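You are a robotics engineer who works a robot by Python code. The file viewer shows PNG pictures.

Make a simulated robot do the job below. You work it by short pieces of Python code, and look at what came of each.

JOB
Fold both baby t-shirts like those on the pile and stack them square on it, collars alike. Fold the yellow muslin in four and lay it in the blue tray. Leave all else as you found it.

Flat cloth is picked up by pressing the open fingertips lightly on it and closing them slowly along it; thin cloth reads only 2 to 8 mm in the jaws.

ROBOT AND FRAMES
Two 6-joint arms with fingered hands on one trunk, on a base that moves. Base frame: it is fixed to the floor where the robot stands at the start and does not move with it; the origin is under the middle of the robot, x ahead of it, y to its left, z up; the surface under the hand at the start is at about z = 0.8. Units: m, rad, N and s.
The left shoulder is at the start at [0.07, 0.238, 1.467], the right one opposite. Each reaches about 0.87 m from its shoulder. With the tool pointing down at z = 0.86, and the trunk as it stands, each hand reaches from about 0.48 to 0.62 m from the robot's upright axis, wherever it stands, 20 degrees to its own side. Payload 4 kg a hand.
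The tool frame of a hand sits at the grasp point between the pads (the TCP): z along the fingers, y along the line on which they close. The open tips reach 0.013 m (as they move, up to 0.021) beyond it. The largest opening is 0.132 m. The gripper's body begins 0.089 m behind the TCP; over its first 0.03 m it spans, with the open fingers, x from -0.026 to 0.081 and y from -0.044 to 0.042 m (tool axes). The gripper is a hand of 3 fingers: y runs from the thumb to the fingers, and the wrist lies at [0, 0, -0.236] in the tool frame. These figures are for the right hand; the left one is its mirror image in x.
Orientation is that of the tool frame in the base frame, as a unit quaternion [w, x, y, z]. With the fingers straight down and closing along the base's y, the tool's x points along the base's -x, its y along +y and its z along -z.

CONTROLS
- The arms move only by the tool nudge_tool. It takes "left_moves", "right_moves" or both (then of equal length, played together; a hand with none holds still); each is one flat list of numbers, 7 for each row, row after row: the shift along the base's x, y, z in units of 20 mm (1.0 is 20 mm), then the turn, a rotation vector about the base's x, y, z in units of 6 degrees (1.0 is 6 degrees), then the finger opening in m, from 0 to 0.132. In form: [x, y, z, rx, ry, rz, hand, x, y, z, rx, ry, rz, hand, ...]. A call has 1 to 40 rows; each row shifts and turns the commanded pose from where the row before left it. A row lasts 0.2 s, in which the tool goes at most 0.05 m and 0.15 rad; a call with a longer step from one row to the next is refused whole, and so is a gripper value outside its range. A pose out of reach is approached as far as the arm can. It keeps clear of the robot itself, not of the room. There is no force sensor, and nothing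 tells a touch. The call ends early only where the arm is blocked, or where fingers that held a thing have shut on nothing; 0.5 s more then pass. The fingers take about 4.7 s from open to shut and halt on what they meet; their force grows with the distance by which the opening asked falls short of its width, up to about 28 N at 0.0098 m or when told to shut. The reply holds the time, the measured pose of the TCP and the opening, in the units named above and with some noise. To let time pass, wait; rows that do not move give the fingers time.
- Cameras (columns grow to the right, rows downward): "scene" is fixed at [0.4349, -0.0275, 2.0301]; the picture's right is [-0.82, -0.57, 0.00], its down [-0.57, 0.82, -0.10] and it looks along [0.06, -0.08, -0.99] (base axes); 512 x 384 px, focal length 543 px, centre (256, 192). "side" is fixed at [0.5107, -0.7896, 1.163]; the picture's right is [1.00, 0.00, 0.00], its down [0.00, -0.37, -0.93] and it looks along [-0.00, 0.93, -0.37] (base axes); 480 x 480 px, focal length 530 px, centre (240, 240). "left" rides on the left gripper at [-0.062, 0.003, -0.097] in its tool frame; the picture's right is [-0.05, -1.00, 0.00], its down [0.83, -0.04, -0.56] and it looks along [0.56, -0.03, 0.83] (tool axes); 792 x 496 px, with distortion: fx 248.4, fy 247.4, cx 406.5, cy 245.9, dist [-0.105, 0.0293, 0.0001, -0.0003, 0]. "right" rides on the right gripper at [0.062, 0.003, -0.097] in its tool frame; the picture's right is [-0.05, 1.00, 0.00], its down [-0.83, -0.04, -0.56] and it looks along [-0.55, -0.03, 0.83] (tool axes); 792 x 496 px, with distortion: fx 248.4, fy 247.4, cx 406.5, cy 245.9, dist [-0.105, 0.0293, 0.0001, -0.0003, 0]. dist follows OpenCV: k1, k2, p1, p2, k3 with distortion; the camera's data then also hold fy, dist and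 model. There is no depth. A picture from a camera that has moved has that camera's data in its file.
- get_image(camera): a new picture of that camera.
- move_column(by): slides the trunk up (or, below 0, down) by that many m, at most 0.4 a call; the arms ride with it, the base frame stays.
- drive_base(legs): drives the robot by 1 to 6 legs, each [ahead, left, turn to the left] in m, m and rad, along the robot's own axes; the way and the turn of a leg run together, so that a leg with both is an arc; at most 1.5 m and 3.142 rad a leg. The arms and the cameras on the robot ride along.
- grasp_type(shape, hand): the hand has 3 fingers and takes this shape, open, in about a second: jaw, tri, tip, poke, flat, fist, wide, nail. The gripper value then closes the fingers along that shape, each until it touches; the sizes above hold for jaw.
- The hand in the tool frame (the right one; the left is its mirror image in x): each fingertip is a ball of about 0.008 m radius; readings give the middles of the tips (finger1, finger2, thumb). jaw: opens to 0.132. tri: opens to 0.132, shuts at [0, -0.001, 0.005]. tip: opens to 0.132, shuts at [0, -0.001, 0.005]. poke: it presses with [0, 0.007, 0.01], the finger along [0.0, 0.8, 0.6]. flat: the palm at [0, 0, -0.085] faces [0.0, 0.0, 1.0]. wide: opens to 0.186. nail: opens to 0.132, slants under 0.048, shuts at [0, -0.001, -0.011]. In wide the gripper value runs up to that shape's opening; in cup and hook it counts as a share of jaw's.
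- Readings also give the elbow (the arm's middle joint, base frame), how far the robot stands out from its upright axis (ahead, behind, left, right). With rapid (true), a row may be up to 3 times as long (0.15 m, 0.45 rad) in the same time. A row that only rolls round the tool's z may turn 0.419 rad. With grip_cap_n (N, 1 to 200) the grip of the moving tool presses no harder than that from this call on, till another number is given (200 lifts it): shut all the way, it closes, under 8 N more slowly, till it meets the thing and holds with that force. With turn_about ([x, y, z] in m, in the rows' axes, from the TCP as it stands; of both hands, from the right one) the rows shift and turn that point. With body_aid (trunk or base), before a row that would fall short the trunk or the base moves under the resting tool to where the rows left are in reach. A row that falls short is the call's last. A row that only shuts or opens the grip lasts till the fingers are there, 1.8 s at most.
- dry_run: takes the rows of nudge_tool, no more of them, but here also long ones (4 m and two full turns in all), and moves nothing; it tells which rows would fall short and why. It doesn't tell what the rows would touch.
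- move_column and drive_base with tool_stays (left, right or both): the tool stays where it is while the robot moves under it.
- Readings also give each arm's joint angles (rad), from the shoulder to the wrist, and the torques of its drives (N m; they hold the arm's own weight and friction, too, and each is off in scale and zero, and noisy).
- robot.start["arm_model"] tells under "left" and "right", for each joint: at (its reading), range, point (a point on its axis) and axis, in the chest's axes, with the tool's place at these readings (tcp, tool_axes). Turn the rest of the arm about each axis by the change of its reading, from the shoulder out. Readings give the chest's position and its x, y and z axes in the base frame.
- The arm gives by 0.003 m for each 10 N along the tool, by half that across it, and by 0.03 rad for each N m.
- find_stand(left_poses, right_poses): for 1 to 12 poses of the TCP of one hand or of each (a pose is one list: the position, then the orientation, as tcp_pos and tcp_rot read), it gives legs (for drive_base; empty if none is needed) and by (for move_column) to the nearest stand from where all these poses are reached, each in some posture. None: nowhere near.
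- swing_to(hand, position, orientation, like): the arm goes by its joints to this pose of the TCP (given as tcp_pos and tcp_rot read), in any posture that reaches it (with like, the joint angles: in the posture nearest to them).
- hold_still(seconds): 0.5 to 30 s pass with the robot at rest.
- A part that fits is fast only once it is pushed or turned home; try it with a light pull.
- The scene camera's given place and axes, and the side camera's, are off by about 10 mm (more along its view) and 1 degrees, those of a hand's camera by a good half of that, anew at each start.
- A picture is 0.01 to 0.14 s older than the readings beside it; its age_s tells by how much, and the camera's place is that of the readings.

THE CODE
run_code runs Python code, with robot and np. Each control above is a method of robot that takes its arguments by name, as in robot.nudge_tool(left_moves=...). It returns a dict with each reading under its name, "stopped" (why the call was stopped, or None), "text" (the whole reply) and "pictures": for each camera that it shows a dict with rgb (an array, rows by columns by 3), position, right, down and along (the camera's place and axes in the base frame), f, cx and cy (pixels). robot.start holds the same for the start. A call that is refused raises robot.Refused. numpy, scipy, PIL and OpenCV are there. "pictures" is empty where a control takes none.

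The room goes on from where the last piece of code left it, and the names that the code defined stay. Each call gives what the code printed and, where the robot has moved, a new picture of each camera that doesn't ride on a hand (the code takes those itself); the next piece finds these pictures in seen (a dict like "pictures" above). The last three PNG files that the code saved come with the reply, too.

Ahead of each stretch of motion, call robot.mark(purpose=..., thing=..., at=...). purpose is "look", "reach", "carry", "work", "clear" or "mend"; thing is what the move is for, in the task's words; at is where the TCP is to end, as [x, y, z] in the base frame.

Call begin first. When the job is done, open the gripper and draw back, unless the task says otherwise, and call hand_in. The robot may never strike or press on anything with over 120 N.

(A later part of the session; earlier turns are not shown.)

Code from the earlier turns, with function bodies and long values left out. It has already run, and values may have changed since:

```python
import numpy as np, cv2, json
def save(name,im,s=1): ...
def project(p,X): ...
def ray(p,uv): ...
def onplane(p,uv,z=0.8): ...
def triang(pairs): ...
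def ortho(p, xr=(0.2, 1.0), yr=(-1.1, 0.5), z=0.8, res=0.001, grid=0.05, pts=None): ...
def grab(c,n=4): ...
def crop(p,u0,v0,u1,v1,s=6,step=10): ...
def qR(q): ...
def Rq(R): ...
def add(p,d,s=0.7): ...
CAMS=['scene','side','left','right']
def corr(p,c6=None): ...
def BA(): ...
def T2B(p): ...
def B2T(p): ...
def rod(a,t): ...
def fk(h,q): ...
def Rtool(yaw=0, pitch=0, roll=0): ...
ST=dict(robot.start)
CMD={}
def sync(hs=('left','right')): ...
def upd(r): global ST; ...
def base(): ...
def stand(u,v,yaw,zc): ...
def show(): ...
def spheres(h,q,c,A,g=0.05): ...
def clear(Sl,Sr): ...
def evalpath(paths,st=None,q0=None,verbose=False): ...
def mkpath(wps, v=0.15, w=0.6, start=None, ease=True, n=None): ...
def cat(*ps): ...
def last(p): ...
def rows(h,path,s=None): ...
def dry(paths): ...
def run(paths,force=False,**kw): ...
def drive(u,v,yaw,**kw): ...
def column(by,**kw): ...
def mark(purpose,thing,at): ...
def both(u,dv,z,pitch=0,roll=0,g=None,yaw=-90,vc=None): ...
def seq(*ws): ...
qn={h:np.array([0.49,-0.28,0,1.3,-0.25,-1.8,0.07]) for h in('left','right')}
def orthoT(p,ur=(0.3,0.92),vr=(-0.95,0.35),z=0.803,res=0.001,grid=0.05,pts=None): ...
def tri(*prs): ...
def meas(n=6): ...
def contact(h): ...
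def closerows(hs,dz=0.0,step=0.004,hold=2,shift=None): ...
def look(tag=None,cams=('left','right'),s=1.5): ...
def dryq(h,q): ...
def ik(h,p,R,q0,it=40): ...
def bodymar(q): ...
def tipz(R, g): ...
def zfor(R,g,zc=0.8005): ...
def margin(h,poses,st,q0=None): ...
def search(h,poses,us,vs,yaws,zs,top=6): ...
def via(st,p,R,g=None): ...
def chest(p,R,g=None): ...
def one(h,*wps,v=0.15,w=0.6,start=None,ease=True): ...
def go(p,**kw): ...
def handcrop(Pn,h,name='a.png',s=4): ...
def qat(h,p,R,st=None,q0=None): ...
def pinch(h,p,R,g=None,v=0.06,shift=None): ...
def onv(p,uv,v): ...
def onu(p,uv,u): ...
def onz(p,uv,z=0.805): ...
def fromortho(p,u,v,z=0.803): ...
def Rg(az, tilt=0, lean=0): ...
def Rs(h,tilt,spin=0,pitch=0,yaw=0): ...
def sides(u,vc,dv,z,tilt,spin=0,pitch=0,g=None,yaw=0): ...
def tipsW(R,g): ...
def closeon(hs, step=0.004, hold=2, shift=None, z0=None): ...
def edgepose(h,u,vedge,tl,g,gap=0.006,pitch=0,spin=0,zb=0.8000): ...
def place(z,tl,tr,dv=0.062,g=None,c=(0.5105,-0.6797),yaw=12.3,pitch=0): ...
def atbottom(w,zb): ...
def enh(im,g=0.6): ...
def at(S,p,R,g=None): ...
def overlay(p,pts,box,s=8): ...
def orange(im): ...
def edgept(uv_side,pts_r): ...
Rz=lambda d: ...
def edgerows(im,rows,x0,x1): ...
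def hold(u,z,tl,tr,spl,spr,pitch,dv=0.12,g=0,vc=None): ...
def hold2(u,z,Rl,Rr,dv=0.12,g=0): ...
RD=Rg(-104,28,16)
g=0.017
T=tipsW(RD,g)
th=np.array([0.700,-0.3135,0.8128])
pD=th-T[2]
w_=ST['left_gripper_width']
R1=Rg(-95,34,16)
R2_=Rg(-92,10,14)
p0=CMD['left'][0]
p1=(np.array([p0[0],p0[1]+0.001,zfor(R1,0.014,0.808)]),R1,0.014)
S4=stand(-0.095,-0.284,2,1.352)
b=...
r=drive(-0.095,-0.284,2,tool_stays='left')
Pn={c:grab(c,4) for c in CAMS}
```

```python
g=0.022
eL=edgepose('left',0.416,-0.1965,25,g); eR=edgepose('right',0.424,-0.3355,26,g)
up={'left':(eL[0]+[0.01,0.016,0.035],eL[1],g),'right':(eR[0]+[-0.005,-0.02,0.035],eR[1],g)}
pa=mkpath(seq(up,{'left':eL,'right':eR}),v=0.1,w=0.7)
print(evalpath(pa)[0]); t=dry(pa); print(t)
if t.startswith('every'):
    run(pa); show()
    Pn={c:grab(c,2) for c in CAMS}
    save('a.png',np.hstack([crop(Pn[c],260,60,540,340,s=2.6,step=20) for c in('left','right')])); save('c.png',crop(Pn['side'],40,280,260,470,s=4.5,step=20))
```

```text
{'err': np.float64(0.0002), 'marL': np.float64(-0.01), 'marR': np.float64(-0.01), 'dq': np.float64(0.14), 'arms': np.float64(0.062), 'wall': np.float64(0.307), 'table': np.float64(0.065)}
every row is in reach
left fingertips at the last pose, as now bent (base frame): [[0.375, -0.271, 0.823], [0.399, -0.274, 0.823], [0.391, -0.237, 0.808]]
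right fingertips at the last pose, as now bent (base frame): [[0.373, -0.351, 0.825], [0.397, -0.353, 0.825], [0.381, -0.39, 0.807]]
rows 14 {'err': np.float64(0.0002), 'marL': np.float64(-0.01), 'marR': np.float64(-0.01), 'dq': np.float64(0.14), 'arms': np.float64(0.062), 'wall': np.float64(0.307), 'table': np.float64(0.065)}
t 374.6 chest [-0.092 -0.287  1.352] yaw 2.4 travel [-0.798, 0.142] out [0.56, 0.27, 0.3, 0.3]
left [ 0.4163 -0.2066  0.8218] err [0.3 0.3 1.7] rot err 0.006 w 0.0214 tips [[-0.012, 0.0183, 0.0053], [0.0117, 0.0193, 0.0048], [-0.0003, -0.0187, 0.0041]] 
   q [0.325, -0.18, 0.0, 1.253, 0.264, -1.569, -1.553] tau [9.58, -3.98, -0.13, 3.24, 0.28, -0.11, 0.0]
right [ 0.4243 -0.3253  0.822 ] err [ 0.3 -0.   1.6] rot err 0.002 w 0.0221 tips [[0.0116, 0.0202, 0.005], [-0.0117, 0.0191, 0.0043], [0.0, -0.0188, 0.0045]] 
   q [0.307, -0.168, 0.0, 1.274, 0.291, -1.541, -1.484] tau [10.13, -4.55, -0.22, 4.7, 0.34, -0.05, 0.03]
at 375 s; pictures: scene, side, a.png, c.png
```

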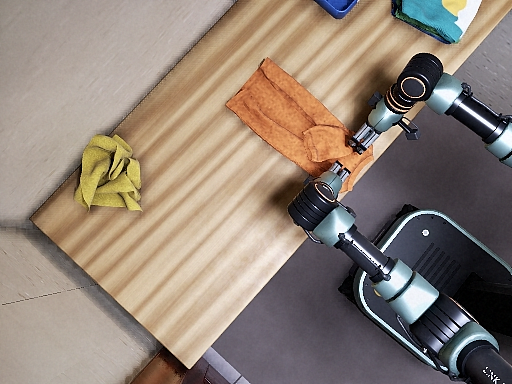

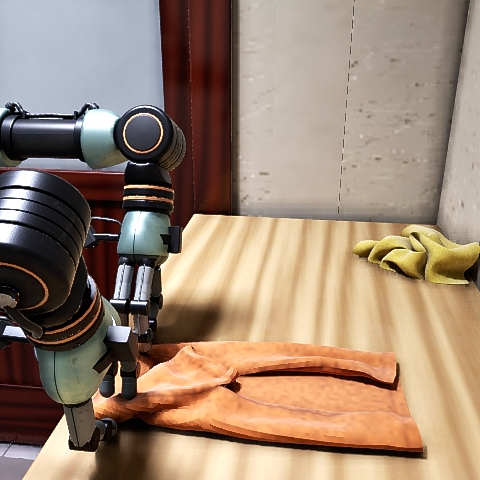

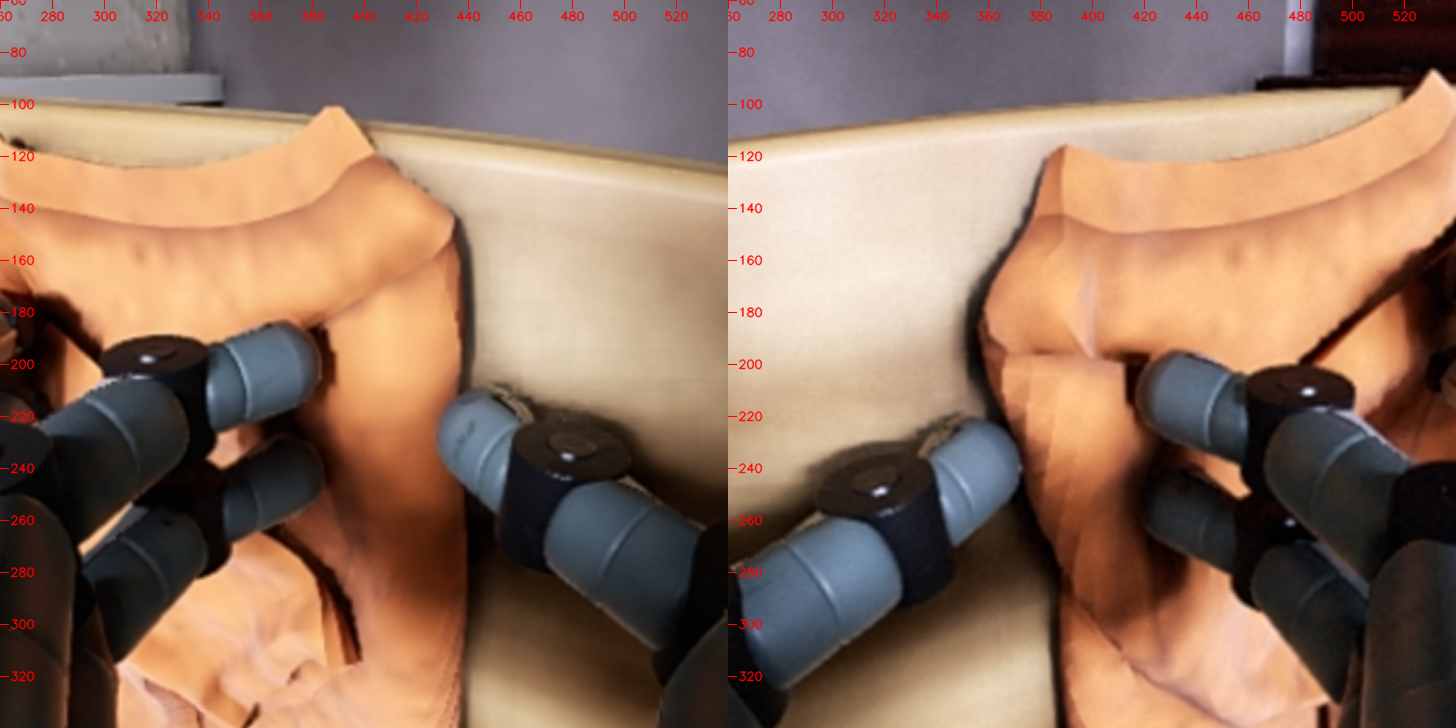

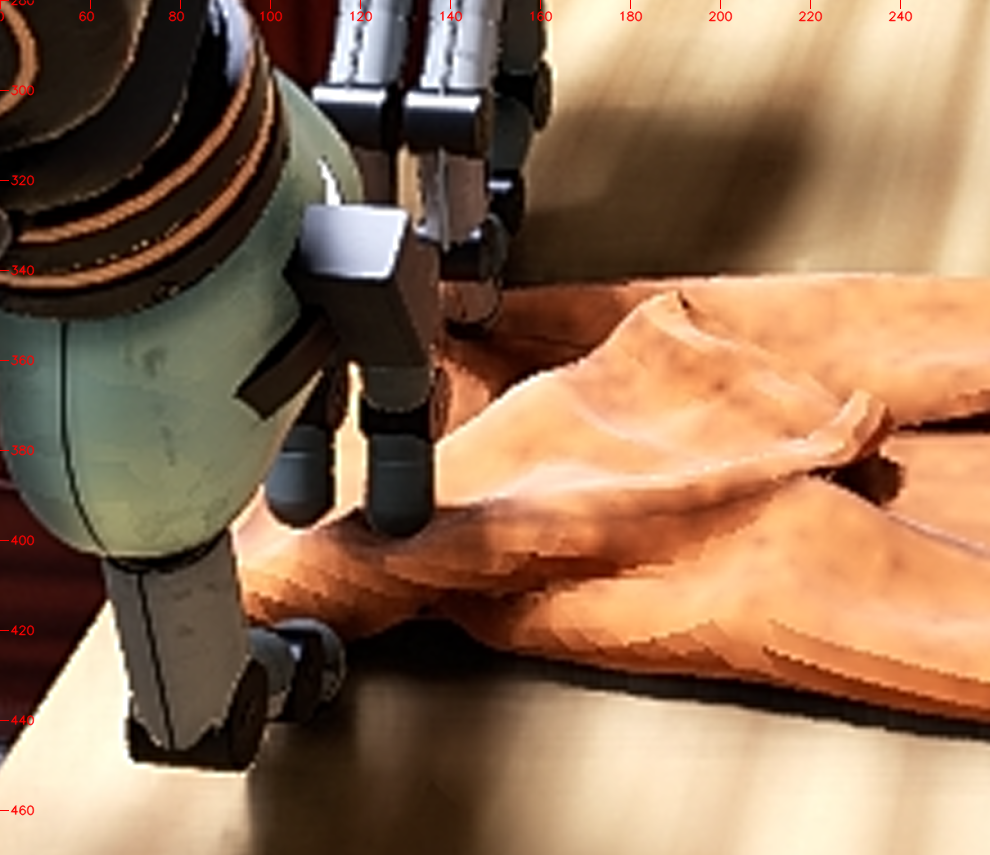

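```python
show()
look()
```

```text
t 374.6 chest [-0.092 -0.287  1.352] yaw 2.4 travel [-0.798, 0.142] out [0.56, 0.27, 0.3, 0.3]
left [ 0.4163 -0.2066  0.8218] err [0.3 0.3 1.7] rot err 0.006 w 0.0214 tips [[-0.012, 0.0183, 0.0053], [0.0117, 0.0193, 0.0048], [-0.0003, -0.0187, 0.0041]] 
   q [0.325, -0.18, 0.0, 1.253, 0.264, -1.569, -1.553] tau [9.58, -3.98, -0.13, 3.24, 0.28, -0.11, 0.0]
right [ 0.4243 -0.3253  0.822 ] err [ 0.3 -0.   1.6] rot err 0.002 w 0.0221 tips [[0.0116, 0.0202, 0.005], [-0.0117, 0.0191, 0.0043], [0.0, -0.0188, 0.0045]] 
   q [0.307, -0.168, 0.0, 1.274, 0.291, -1.541, -1.484] tau [10.13, -4.55, -0.22, 4.7, 0.34, -0.05, 0.03]
at 375 s; pictures: a.png
```

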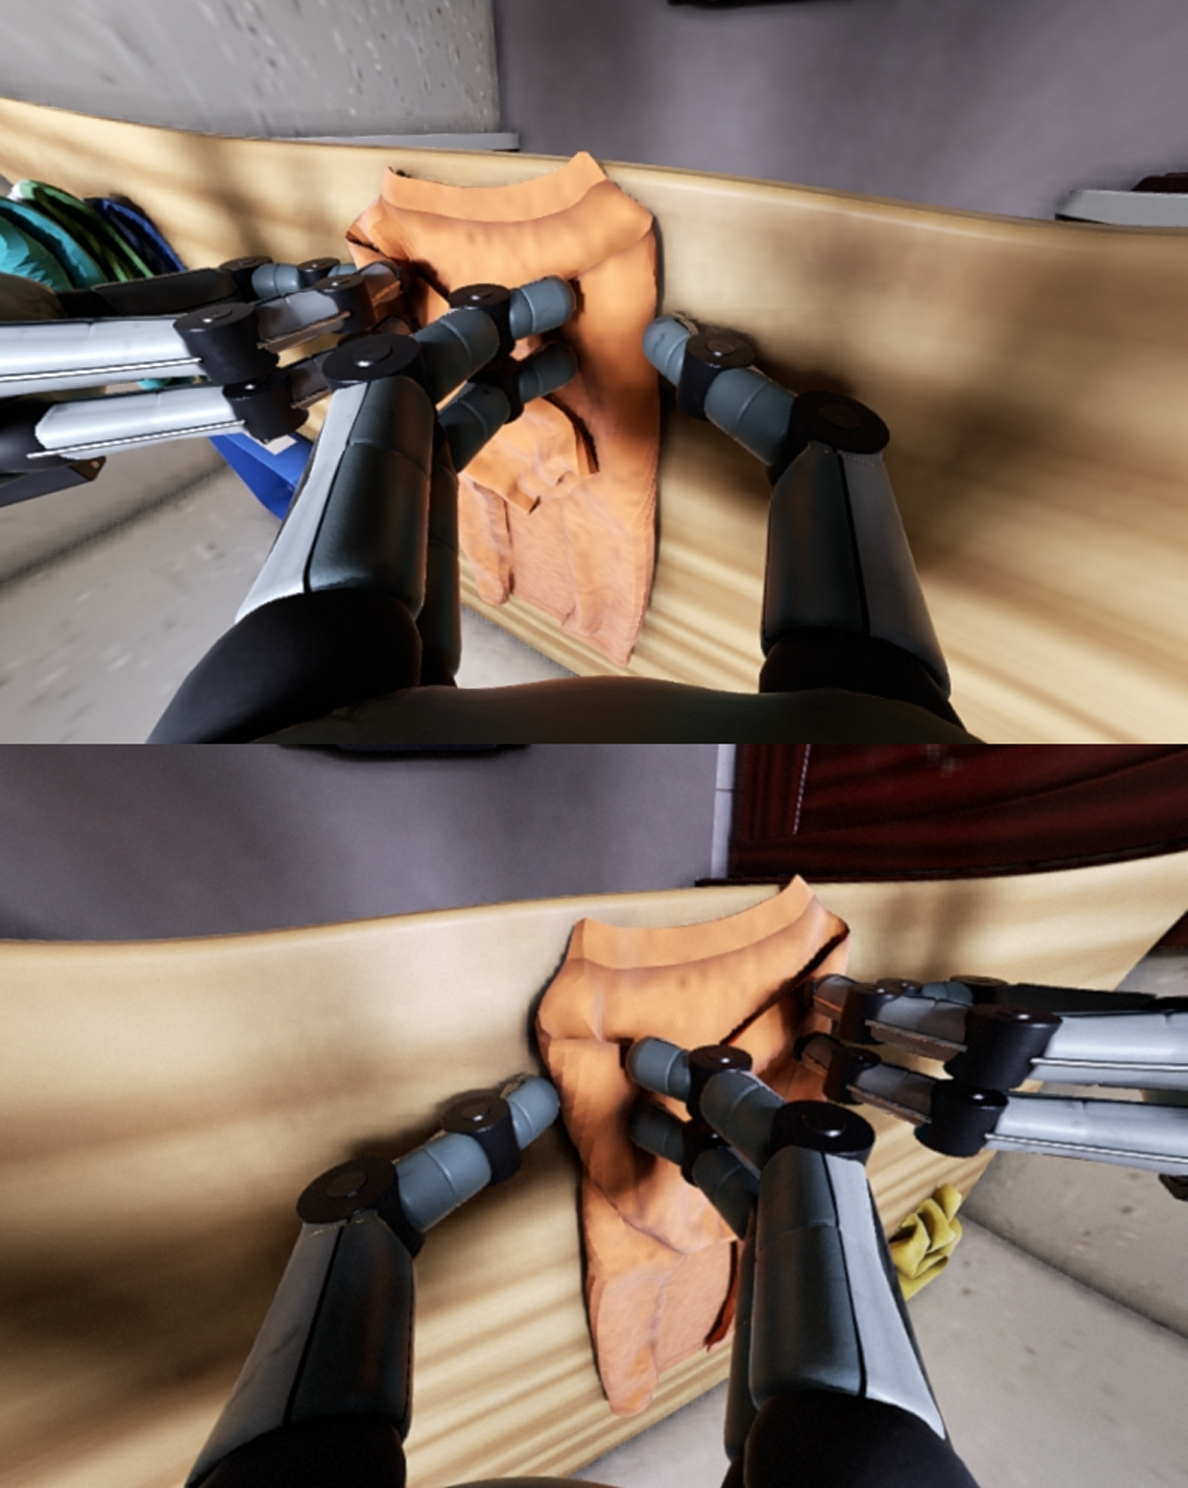

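```python
mark('reach','orange baby t-shirt: pinch both shoulders',CMD['left'][0])
p=closeon(['left','right'],shift={'left':[0,-0.005,0],'right':[0,0.005,0]})
go(p); show(); look()
```

```text
rows 8 {'err': np.float64(0.0001), 'marL': np.float64(-0.02), 'marR': np.float64(-0.02), 'dq': np.float64(0.0), 'arms': np.float64(0.064), 'wall': np.float64(0.311), 'table': np.float64(0.06)}
t 377.3 chest [-0.091 -0.286  1.352] yaw 2.4 travel [-0.798, 0.142] out [0.56, 0.27, 0.3, 0.3]
left [ 0.4157 -0.2106  0.8148] err [-0.3  1.3 -0.6] rot err 0.004 w 0.0076 tips [[-0.0124, 0.0078, 0.0043], [0.0125, 0.0076, 0.0032], [0.0004, -0.0044, 0.0]] 
   q [0.326, -0.185, 0.0, 1.229, 0.26, -1.546, -1.557] tau [11.09, -3.6, -0.27, 3.92, 0.33, -0.02, 0.06]
right [ 0.4238 -0.3222  0.8175] err [-0.2 -2.   2. ] rot err 0.003 w 0.0084 tips [[0.0119, 0.0091, 0.0031], [-0.0118, 0.0069, 0.004], [0.0002, -0.0068, 0.0001]] 
   q [0.307, -0.173, 0.0, 1.262, 0.288, -1.527, -1.484] tau [11.05, -3.08, -0.42, 5.7, 0.32, -0.02, 0.07]
at 377 s; pictures: scene, side, a.png
```

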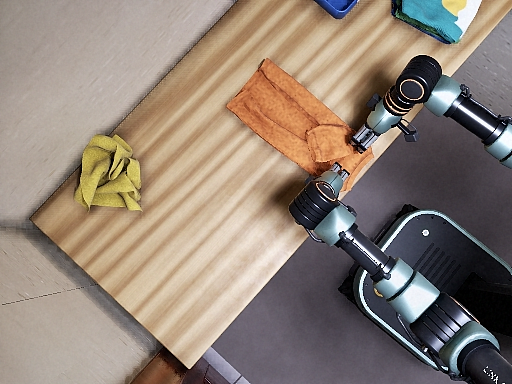

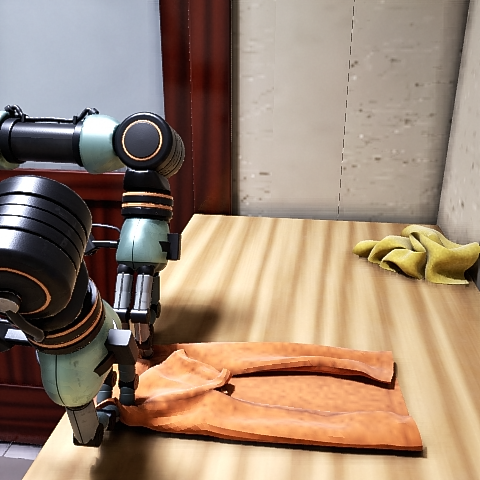

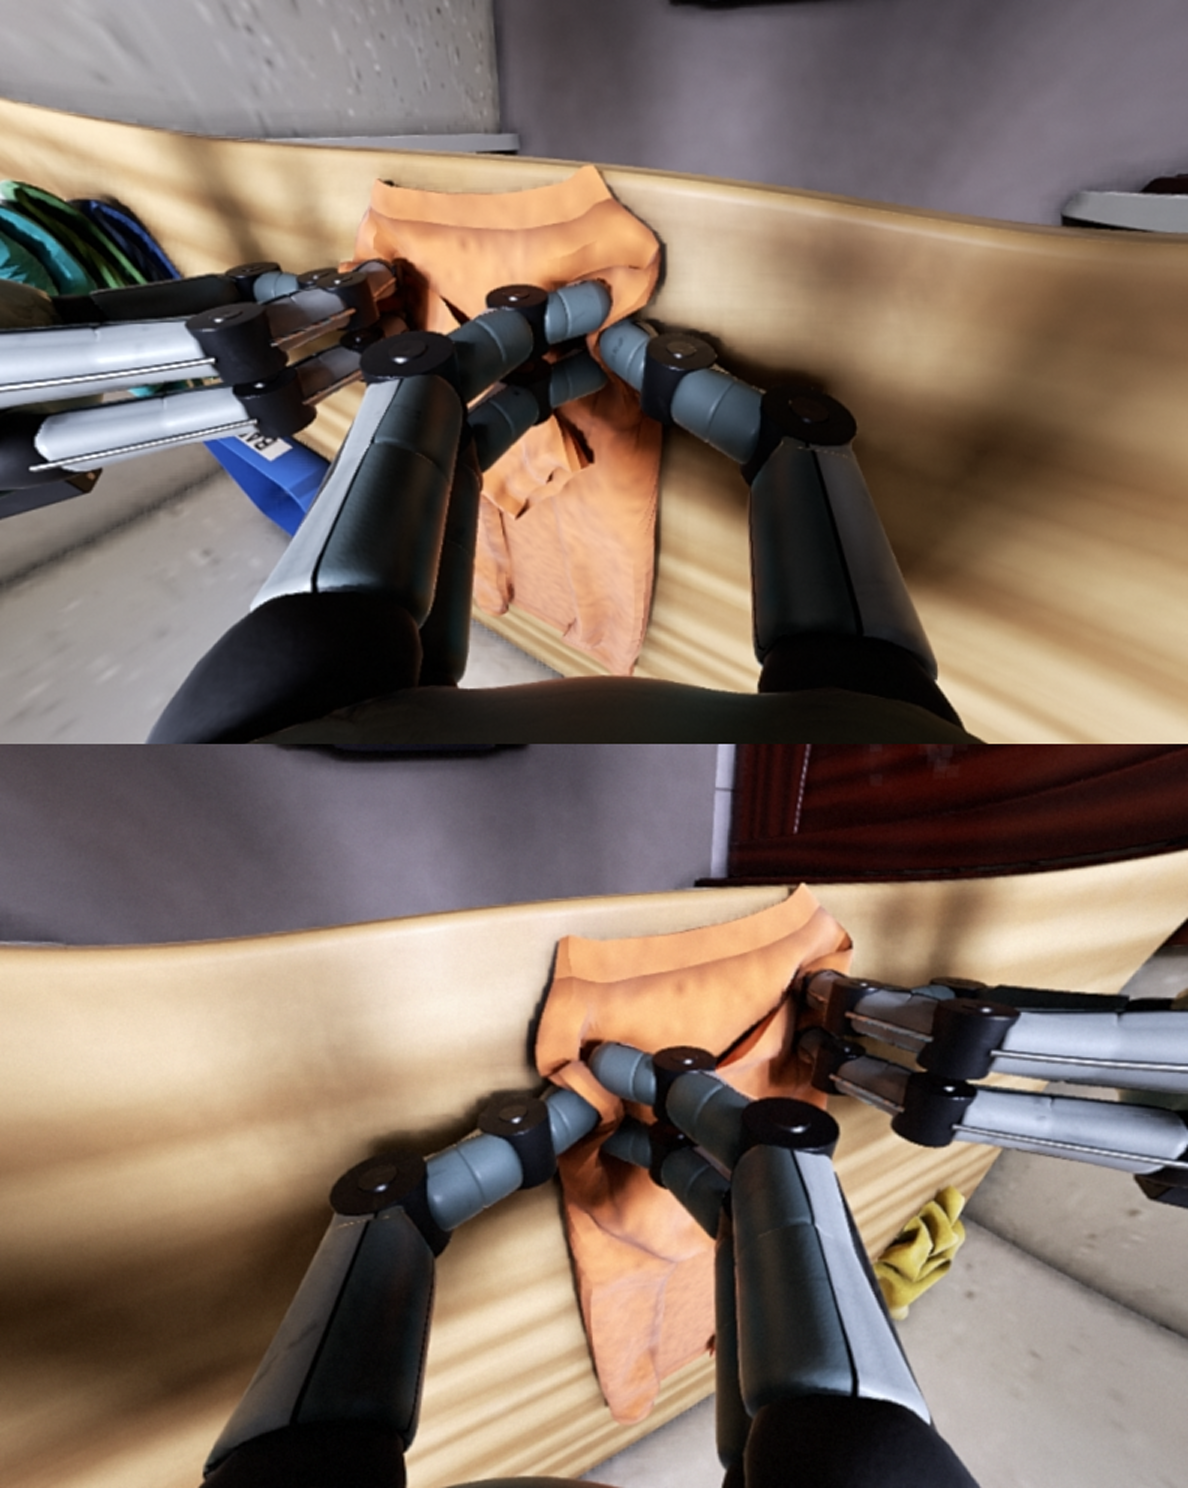

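```python
def S2(u,vc,dv,z,t,sp,pi=0,g=None,du=0.004):
    w=sides(u,vc,dv,z,t,sp,pi,g)
    w['left']=(w['left'][0]-[du,0,0],)+w['left'][1:]; w['right']=(w['right'][0]+[du,0,0],)+w['right'][1:]
    return w
W=seq(S2(0.424,-0.266,0.055,0.846,36,16),S2(0.438,-0.265,0.057,0.878,46,50),S2(0.458,-0.264,0.058,0.900,50,82))
p1=mkpath(W,v=0.10,w=0.6)
print(dry(p1))
st2=stand(0.045,-0.262,0,1.352)
print(evalpath(p1,None,None) if False else '')
```

```text
every row is in reach
left fingertips at the last pose, as now bent (base frame): [[0.432, -0.269, 0.907], [0.436, -0.253, 0.89], [0.422, -0.256, 0.899]]
right fingertips at the last pose, as now bent (base frame): [[0.428, -0.365, 0.91], [0.429, -0.38, 0.891], [0.415, -0.375, 0.901]]

at 377 s; pictures: scene, side
```

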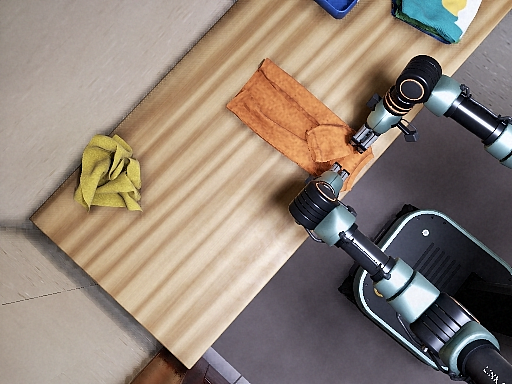

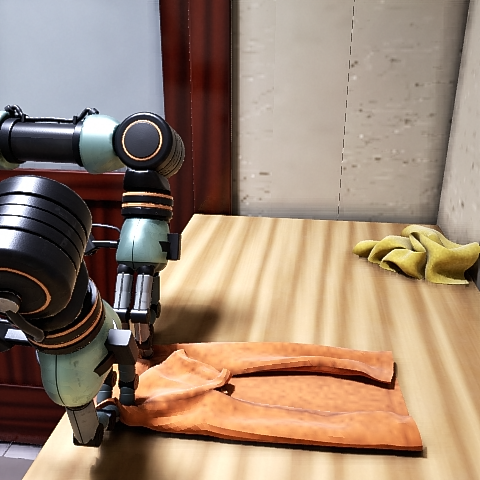

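```python
r1,q1=evalpath(p1); print(r1)
st2=stand(0.045,-0.281,2.4,1.352)
s0={h:via(base(),*p1[h][-1]) for h in p1}
c0,A0=base(); c2,A2=st2
s0={h:(c2+A2@A0.T@(p1[h][-1][0]-c0),A2@A0.T@p1[h][-1][1],0.0) for h in p1}
print(s0['left'][0],s0['right'][0])
W2=seq(S2(0.628,-0.257,0.058,0.888,50,130,4),S2(0.652,-0.2565,0.058,0.866,46,168,8),S2(0.662,-0.2565,0.058,0.846,42,190,10))
p2=mkpath(W2,v=0.10,w=0.6,start=s0)
print(evalpath(p2,st2,q1)[0])
mark('work','orange baby t-shirt: fold it in half, collar to hem',(0.662,-0.2,0.846))
go(p1); show(); look()
```

```text
{'err': np.float64(0.0001), 'marL': np.float64(-0.01), 'marR': np.float64(-0.0), 'dq': np.float64(0.12), 'arms': np.float64(0.068), 'wall': np.float64(0.286), 'table': np.float64(0.065)}
[ 0.59458059 -0.20045348  0.90141854] [ 0.6025525  -0.31645558  0.90142833]
{'err': np.float64(0.0001), 'marL': np.float64(0.21), 'marR': np.float64(0.2), 'dq': np.float64(0.11), 'arms': np.float64(0.075), 'wall': np.float64(0.133), 'table': np.float64(0.076)}
rows 14 {'err': np.float64(0.0001), 'marL': np.float64(-0.01), 'marR': np.float64(-0.0), 'dq': np.float64(0.12), 'arms': np.float64(0.068), 'wall': np.float64(0.286), 'table': np.float64(0.065)}
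t 380.6 chest [-0.09  -0.286  1.352] yaw 2.4 travel [-0.798, 0.142] out [0.61, 0.27, 0.29, 0.29]
left [ 0.4537 -0.2047  0.899 ] err [-0.3  1.3 -1. ] rot err 0.004 w 0.0067 tips [[-0.0126, 0.0068, 0.003], [0.0126, 0.0067, 0.003], [0.0004, -0.0044, 0.0]] 
   q [0.464, 0.003, 0.0, 1.121, 0.873, -1.614, -0.159] tau [12.8, 0.34, 0.22, 4.75, 0.9, -0.06, -0.05]
right [ 0.4623 -0.3238  0.9013] err [ 0.3 -1.8  1.3] rot err 0.003 w 0.0078 tips [[0.0119, 0.0091, 0.0031], [-0.0118, 0.0069, 0.004], [-0.0003, -0.005, 0.0001]] 
   q [0.419, 0.007, 0.0, 1.197, 0.874, -1.569, -0.08] tau [12.67, -1.22, -0.12, 6.61, 0.76, 0.01, 0.04]
at 381 s; pictures: scene, side, a.png
```

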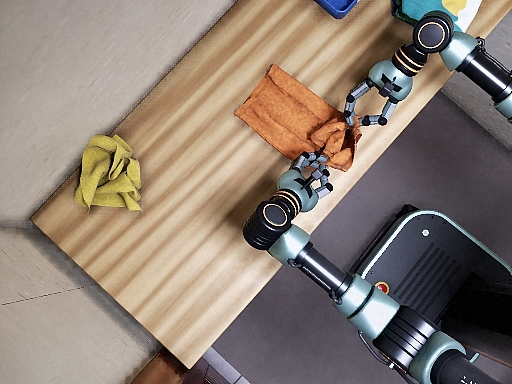

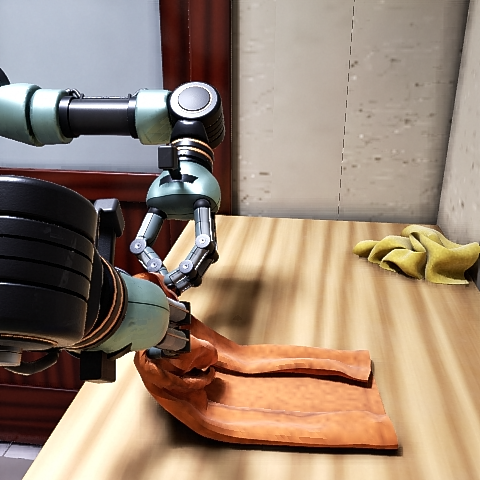

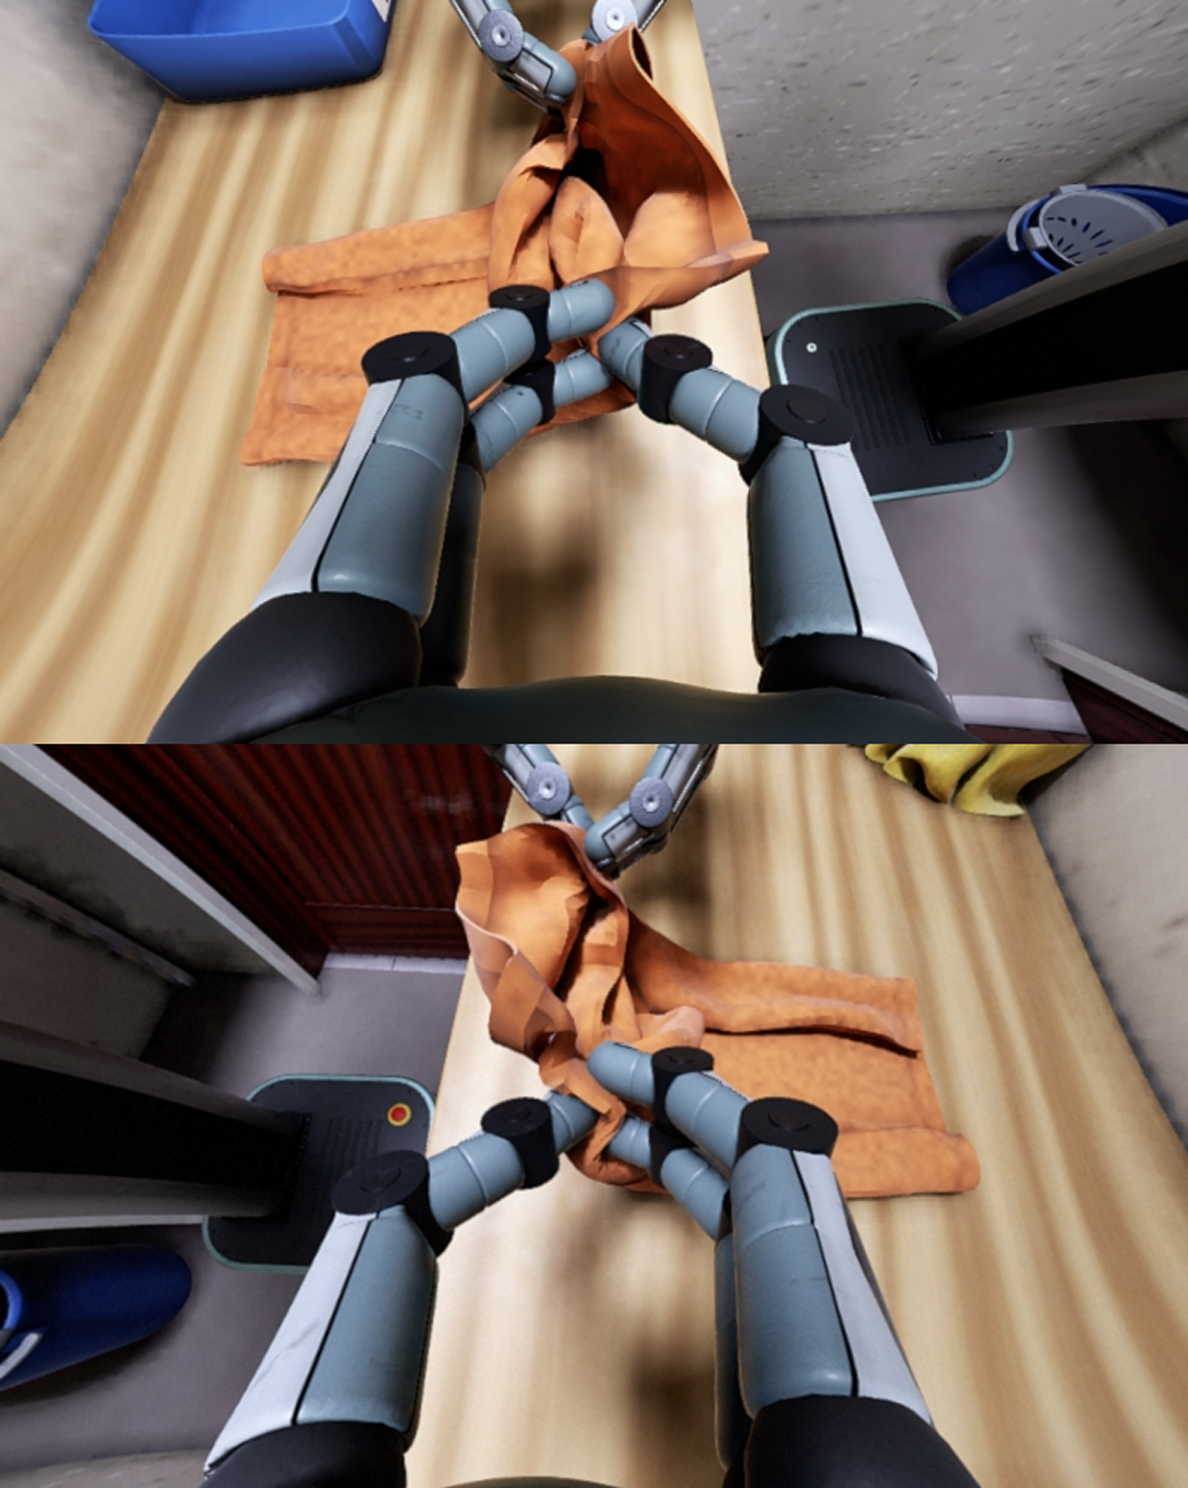

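```python
drive(0.028,-0.281,2.4); show(); 
Ps=grab('scene',4); Pd=grab('side',4); PL=grab('left',2); PR=grab('right',2)
look()
```

```text
t 382.7 chest [ 0.035 -0.28   1.352] yaw 2.6 travel [-0.798, 0.142] out [0.61, 0.26, 0.29, 0.29]
left [ 0.579  -0.1966  0.899 ] err [0. 0. 0.] rot err 0.000 w 0.0067 tips [[-0.0126, 0.0068, 0.003], [0.0126, 0.0067, 0.003], [0.0004, -0.0044, 0.0]] 
   q [0.466, 0.003, 0.0, 1.119, 0.873, -1.613, -0.161] tau [12.53, -1.17, -0.39, 4.41, 0.93, -0.11, 0.13]
right [ 0.5876 -0.3153  0.9015] err [0. 0. 0.] rot err 0.000 w 0.0078 tips [[0.0119, 0.0091, 0.0031], [-0.0118, 0.0069, 0.004], [-0.0003, -0.005, 0.0001]] 
   q [0.419, 0.007, 0.0, 1.199, 0.874, -1.569, -0.082] tau [12.68, -1.36, -0.12, 6.62, 0.74, -0.05, 0.12]
at 383 s; pictures: scene, side, a.png
```

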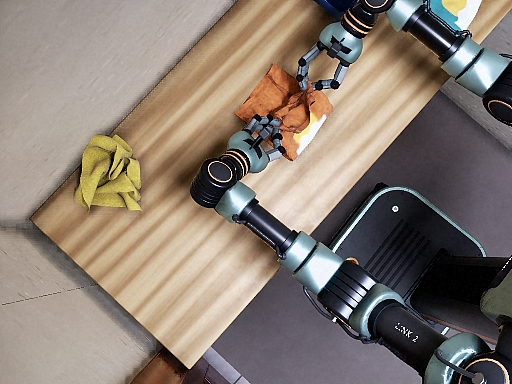

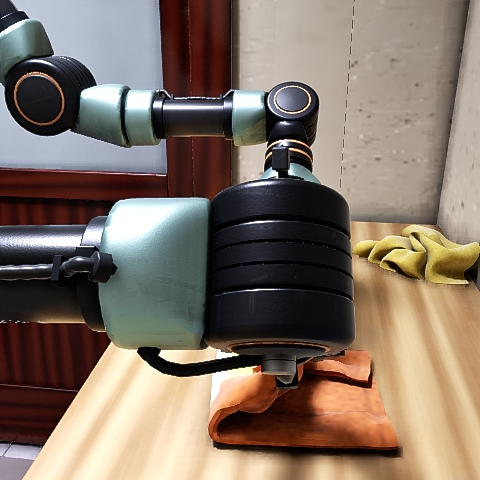

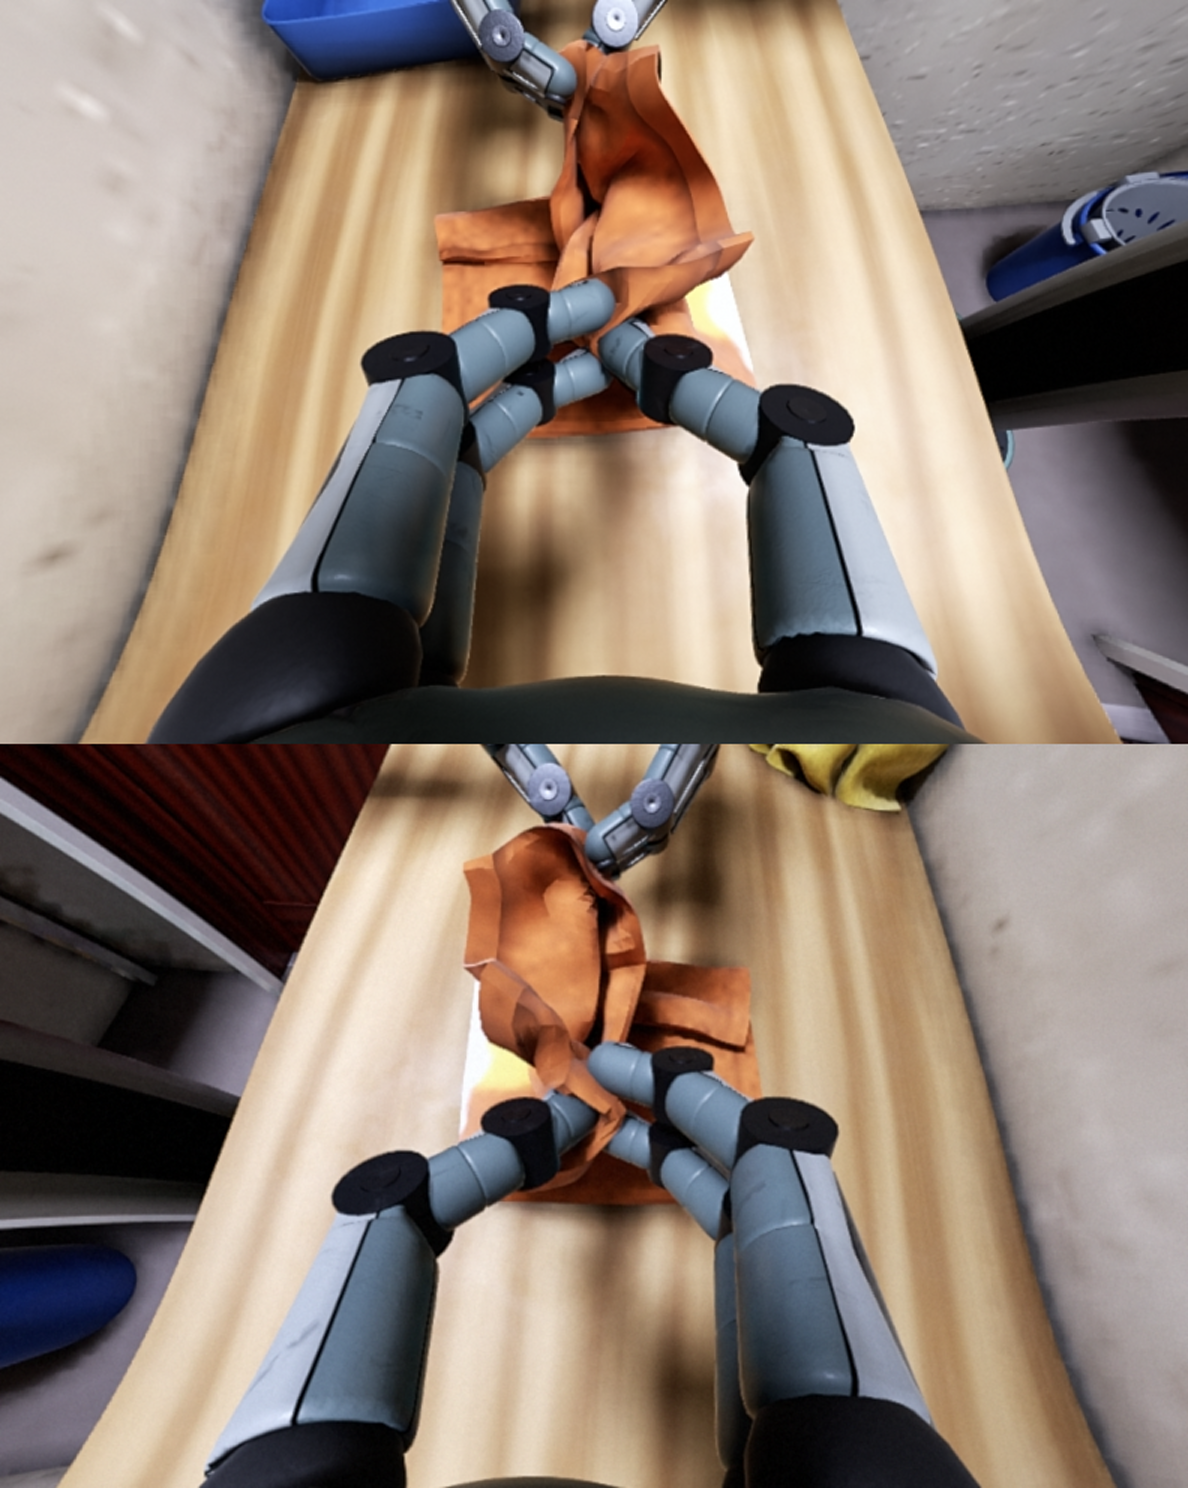

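```python
print(onz(Pd,(398,448),0.803),onz(Pd,(371,352),0.81),onz(Pd,(212,432),0.815))
W2=seq(S2(0.608,-0.256,0.061,0.897,50,130,4),S2(0.628,-0.2565,0.061,0.880,46,168,8),S2(0.636,-0.2565,0.061,0.864,42,192,10))
p2=mkpath(W2,v=0.10,w=0.6)
go(p2); show()
Ps=grab('scene',4); Pd=grab('side',4); PL=grab('left',2); PR=grab('right',2)
look()
```

```text
[ 0.6961 -0.3242  0.803 ] [ 0.686  -0.1789  0.81  ] [ 0.525  -0.3384  0.815 ]
rows 17 {'err': np.float64(0.0001), 'marL': np.float64(0.2), 'marR': np.float64(0.19), 'dq': np.float64(0.11), 'arms': np.float64(0.078), 'wall': np.float64(0.159), 'table': np.float64(0.094)}
t 386.7 chest [ 0.034 -0.28   1.352] yaw 2.6 travel [-0.798, 0.142] out [0.68, 0.26, 0.3, 0.29]
left [ 0.6323 -0.1958  0.8644] err [ 0.3 -0.3  0.4] rot err 0.004 w 0.0065 tips [[-0.0126, 0.0068, 0.003], [0.0126, 0.0067, 0.003], [0.0003, -0.0038, 0.0003]] 
   q [0.569, -0.04, 0.0, 0.911, 0.712, -1.388, 1.583] tau [13.39, -1.59, -0.09, 4.79, 0.75, 0.04, 0.01]
right [ 0.6394 -0.3174  0.8642] err [-0.6  0.1  0.2] rot err 0.002 w 0.0073 tips [[0.0119, 0.0091, 0.0031], [-0.0118, 0.0069, 0.004], [-0.0003, -0.005, 0.0001]] 
   q [0.511, -0.031, 0.0, 1.0, 0.714, -1.354, 1.669] tau [14.64, -1.97, -0.25, 6.16, 0.59, 0.05, 0.04]
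at 387 s; pictures: scene, side, a.png
```

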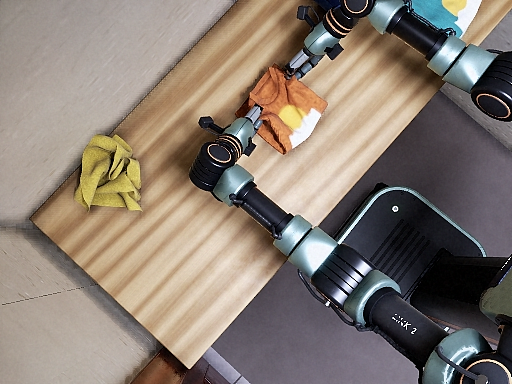

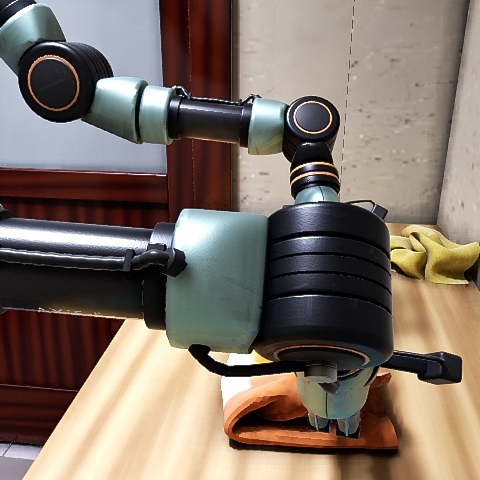

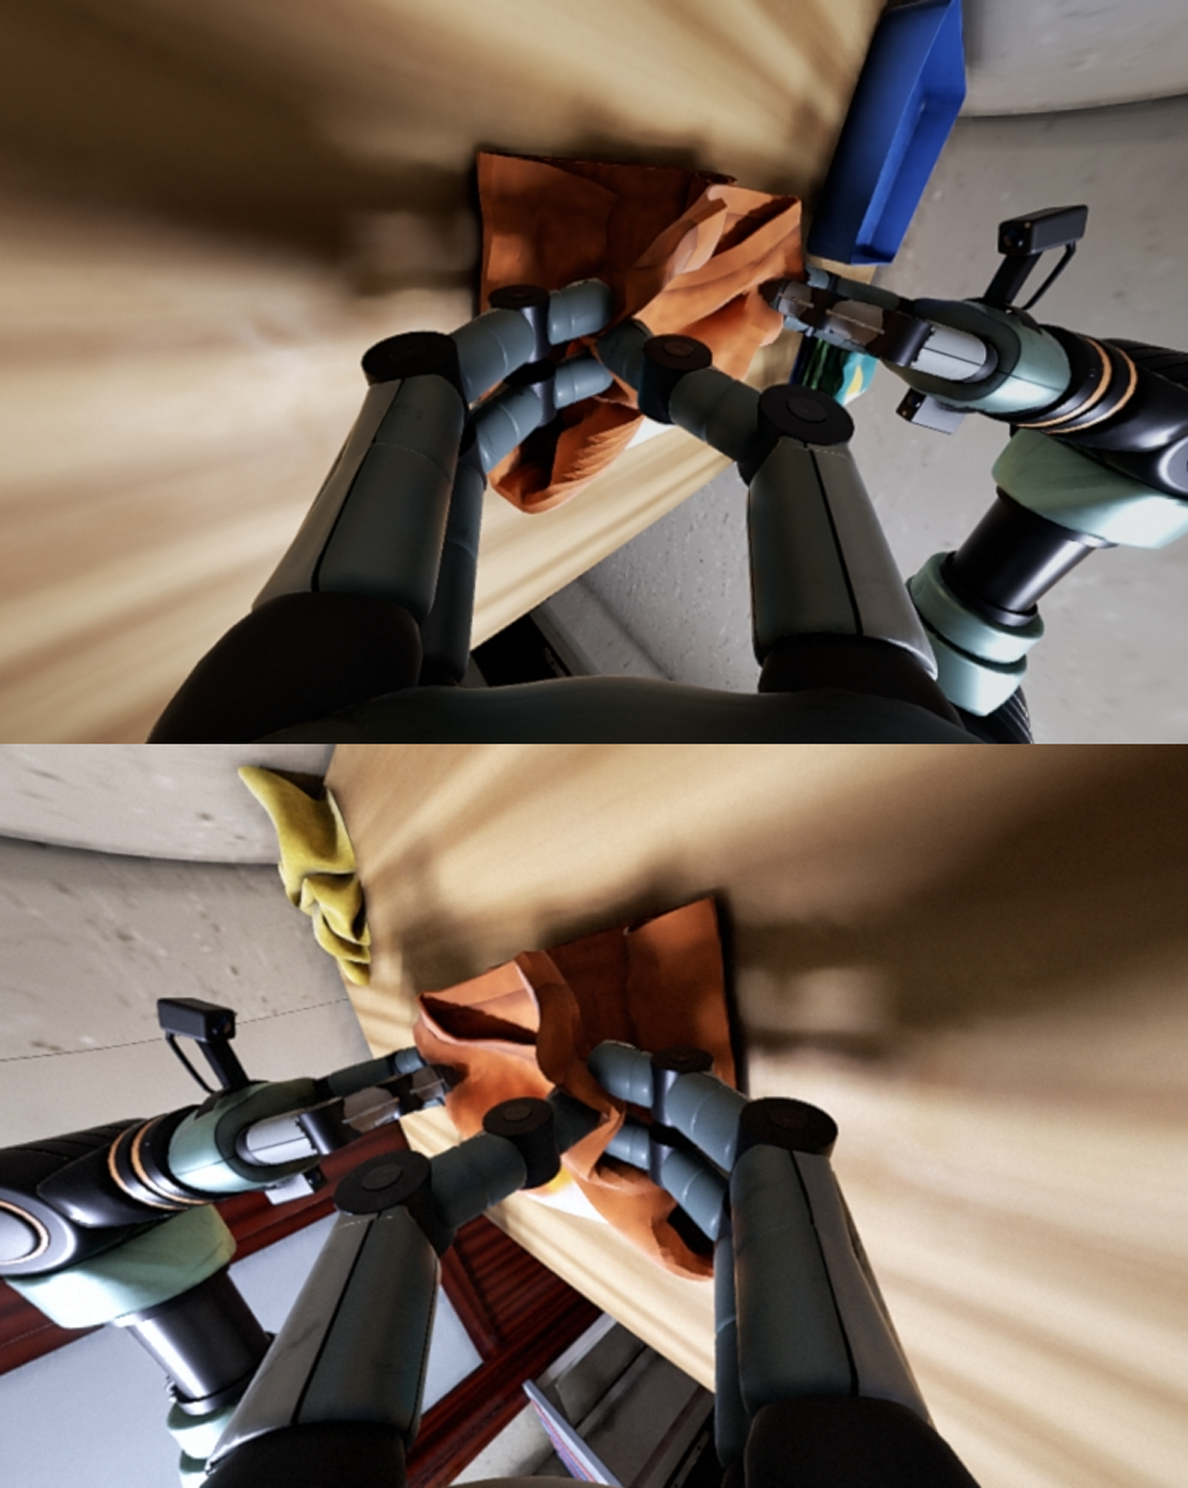

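```python
k=1.5
print('hem L',onz(PL,(480/k,153/k),0.805),'hem R',onz(PR,(714/k,(896-744)/k),0.805))
print('collar near-left tip',tri((PL,(718/k,186/k)),(PR,(420/k,(995-744)/k))))
print('collar right tip',tri((PL,(800/k,198/k)),(PR,(524/k,(952-744)/k))))
print('crease',onz(Pd,(224,432),0.815))
save('a.png',orthoT(Ps,(0.48,0.76),(-0.38,-0.14),0.86,0.0004,0.02),1)
```

```text
hem L [ 0.6805 -0.182   0.805 ] hem R [ 0.6945 -0.3294  0.805 ]
collar near-left tip (array([ 0.679, -0.225,  0.871]), array([0.0016, 0.0016]))
collar right tip (array([ 0.6857, -0.3032,  0.8656]), array([0.0007, 0.0007]))
crease [ 0.536 -0.337  0.815]
at 387 s; pictures: a.png
```

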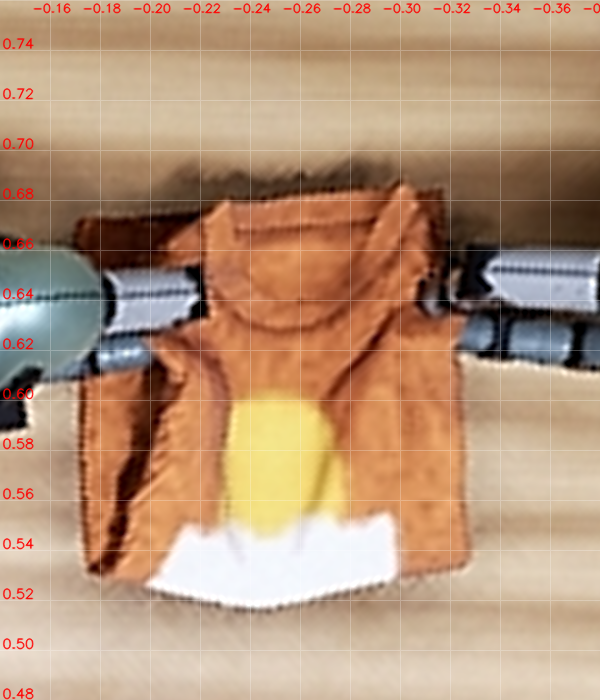

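```python
a=S2(0.640,-0.2525,0.062,0.842,42,190,10,du=0.005)
p=mkpath(seq(a),v=0.06)
b=atbottom(S2(0.640,-0.2525,0.068,0.842,40,188,8,g=0.022,du=0.005),0.8195)
c=atbottom(S2(0.639,-0.2535,0.086,0.842,36,185,5,g=0.034,du=0.005),0.817)
d=atbottom(S2(0.630,-0.2545,0.098,0.842,30,180,0,g=0.042,du=0.005),0.826)
print(b['left'][0],c['left'][0],d['left'][0])
p3=mkpath(seq(b,c,d),v=0.05,start=last(p))
go(p); 
mark('clear','orange baby t-shirt: let go of the collar end',d['left'][0])
go(p3); show()
Ps=grab('scene',4); Pd=grab('side',4); PL=grab('left',2); PR=grab('right',2)
look(); save('b.png',orthoT(Ps,(0.48,0.76),(-0.38,-0.14),0.825,0.0004,0.02),1)
```

```text
[ 0.635      -0.1845      0.84422814] [ 0.634      -0.1675      0.84423209] [ 0.625      -0.1565      0.85283013]
rows 3 {'err': np.float64(0.0002), 'marL': np.float64(0.21), 'marR': np.float64(0.2), 'dq': np.float64(0.07), 'arms': np.float64(0.087), 'wall': np.float64(0.154), 'table': np.float64(0.072)}
rows 9 {'err': np.float64(0.0001), 'marL': np.float64(0.23), 'marR': np.float64(0.21), 'dq': np.float64(0.07), 'arms': np.float64(0.083), 'wall': np.float64(0.148), 'table': np.float64(0.073)}
t 390.6 chest [ 0.035 -0.28   1.352] yaw 2.6 travel [-0.798, 0.142] out [0.69, 0.26, 0.3, 0.29]
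left [ 0.6251 -0.1567  0.8533] err [ 0.1 -0.2  0.5] rot err 0.005 w 0.0403 tips [[-0.0119, 0.0287, 0.0056], [0.0119, 0.0287, 0.0056], [-0.0003, -0.0301, 0.0048]] 
   q [0.661, -0.044, 0.0, 0.822, 0.487, -1.501, 1.513] tau [14.93, -1.33, -0.11, 4.13, 0.52, 0.0, -0.06]
right [ 0.6346 -0.3529  0.8533] err [-0.4 -0.4  0.5] rot err 0.003 w 0.042 tips [[0.0117, 0.0295, 0.0045], [-0.0124, 0.029, 0.0045], [0.0005, -0.029, 0.0045]] 
   q [0.609, -0.037, 0.0, 0.911, 0.492, -1.489, 1.606] tau [15.86, -1.77, -0.08, 5.99, 0.46, 0.14, 0.02]
at 391 s; pictures: scene, side, a.png, b.png
```

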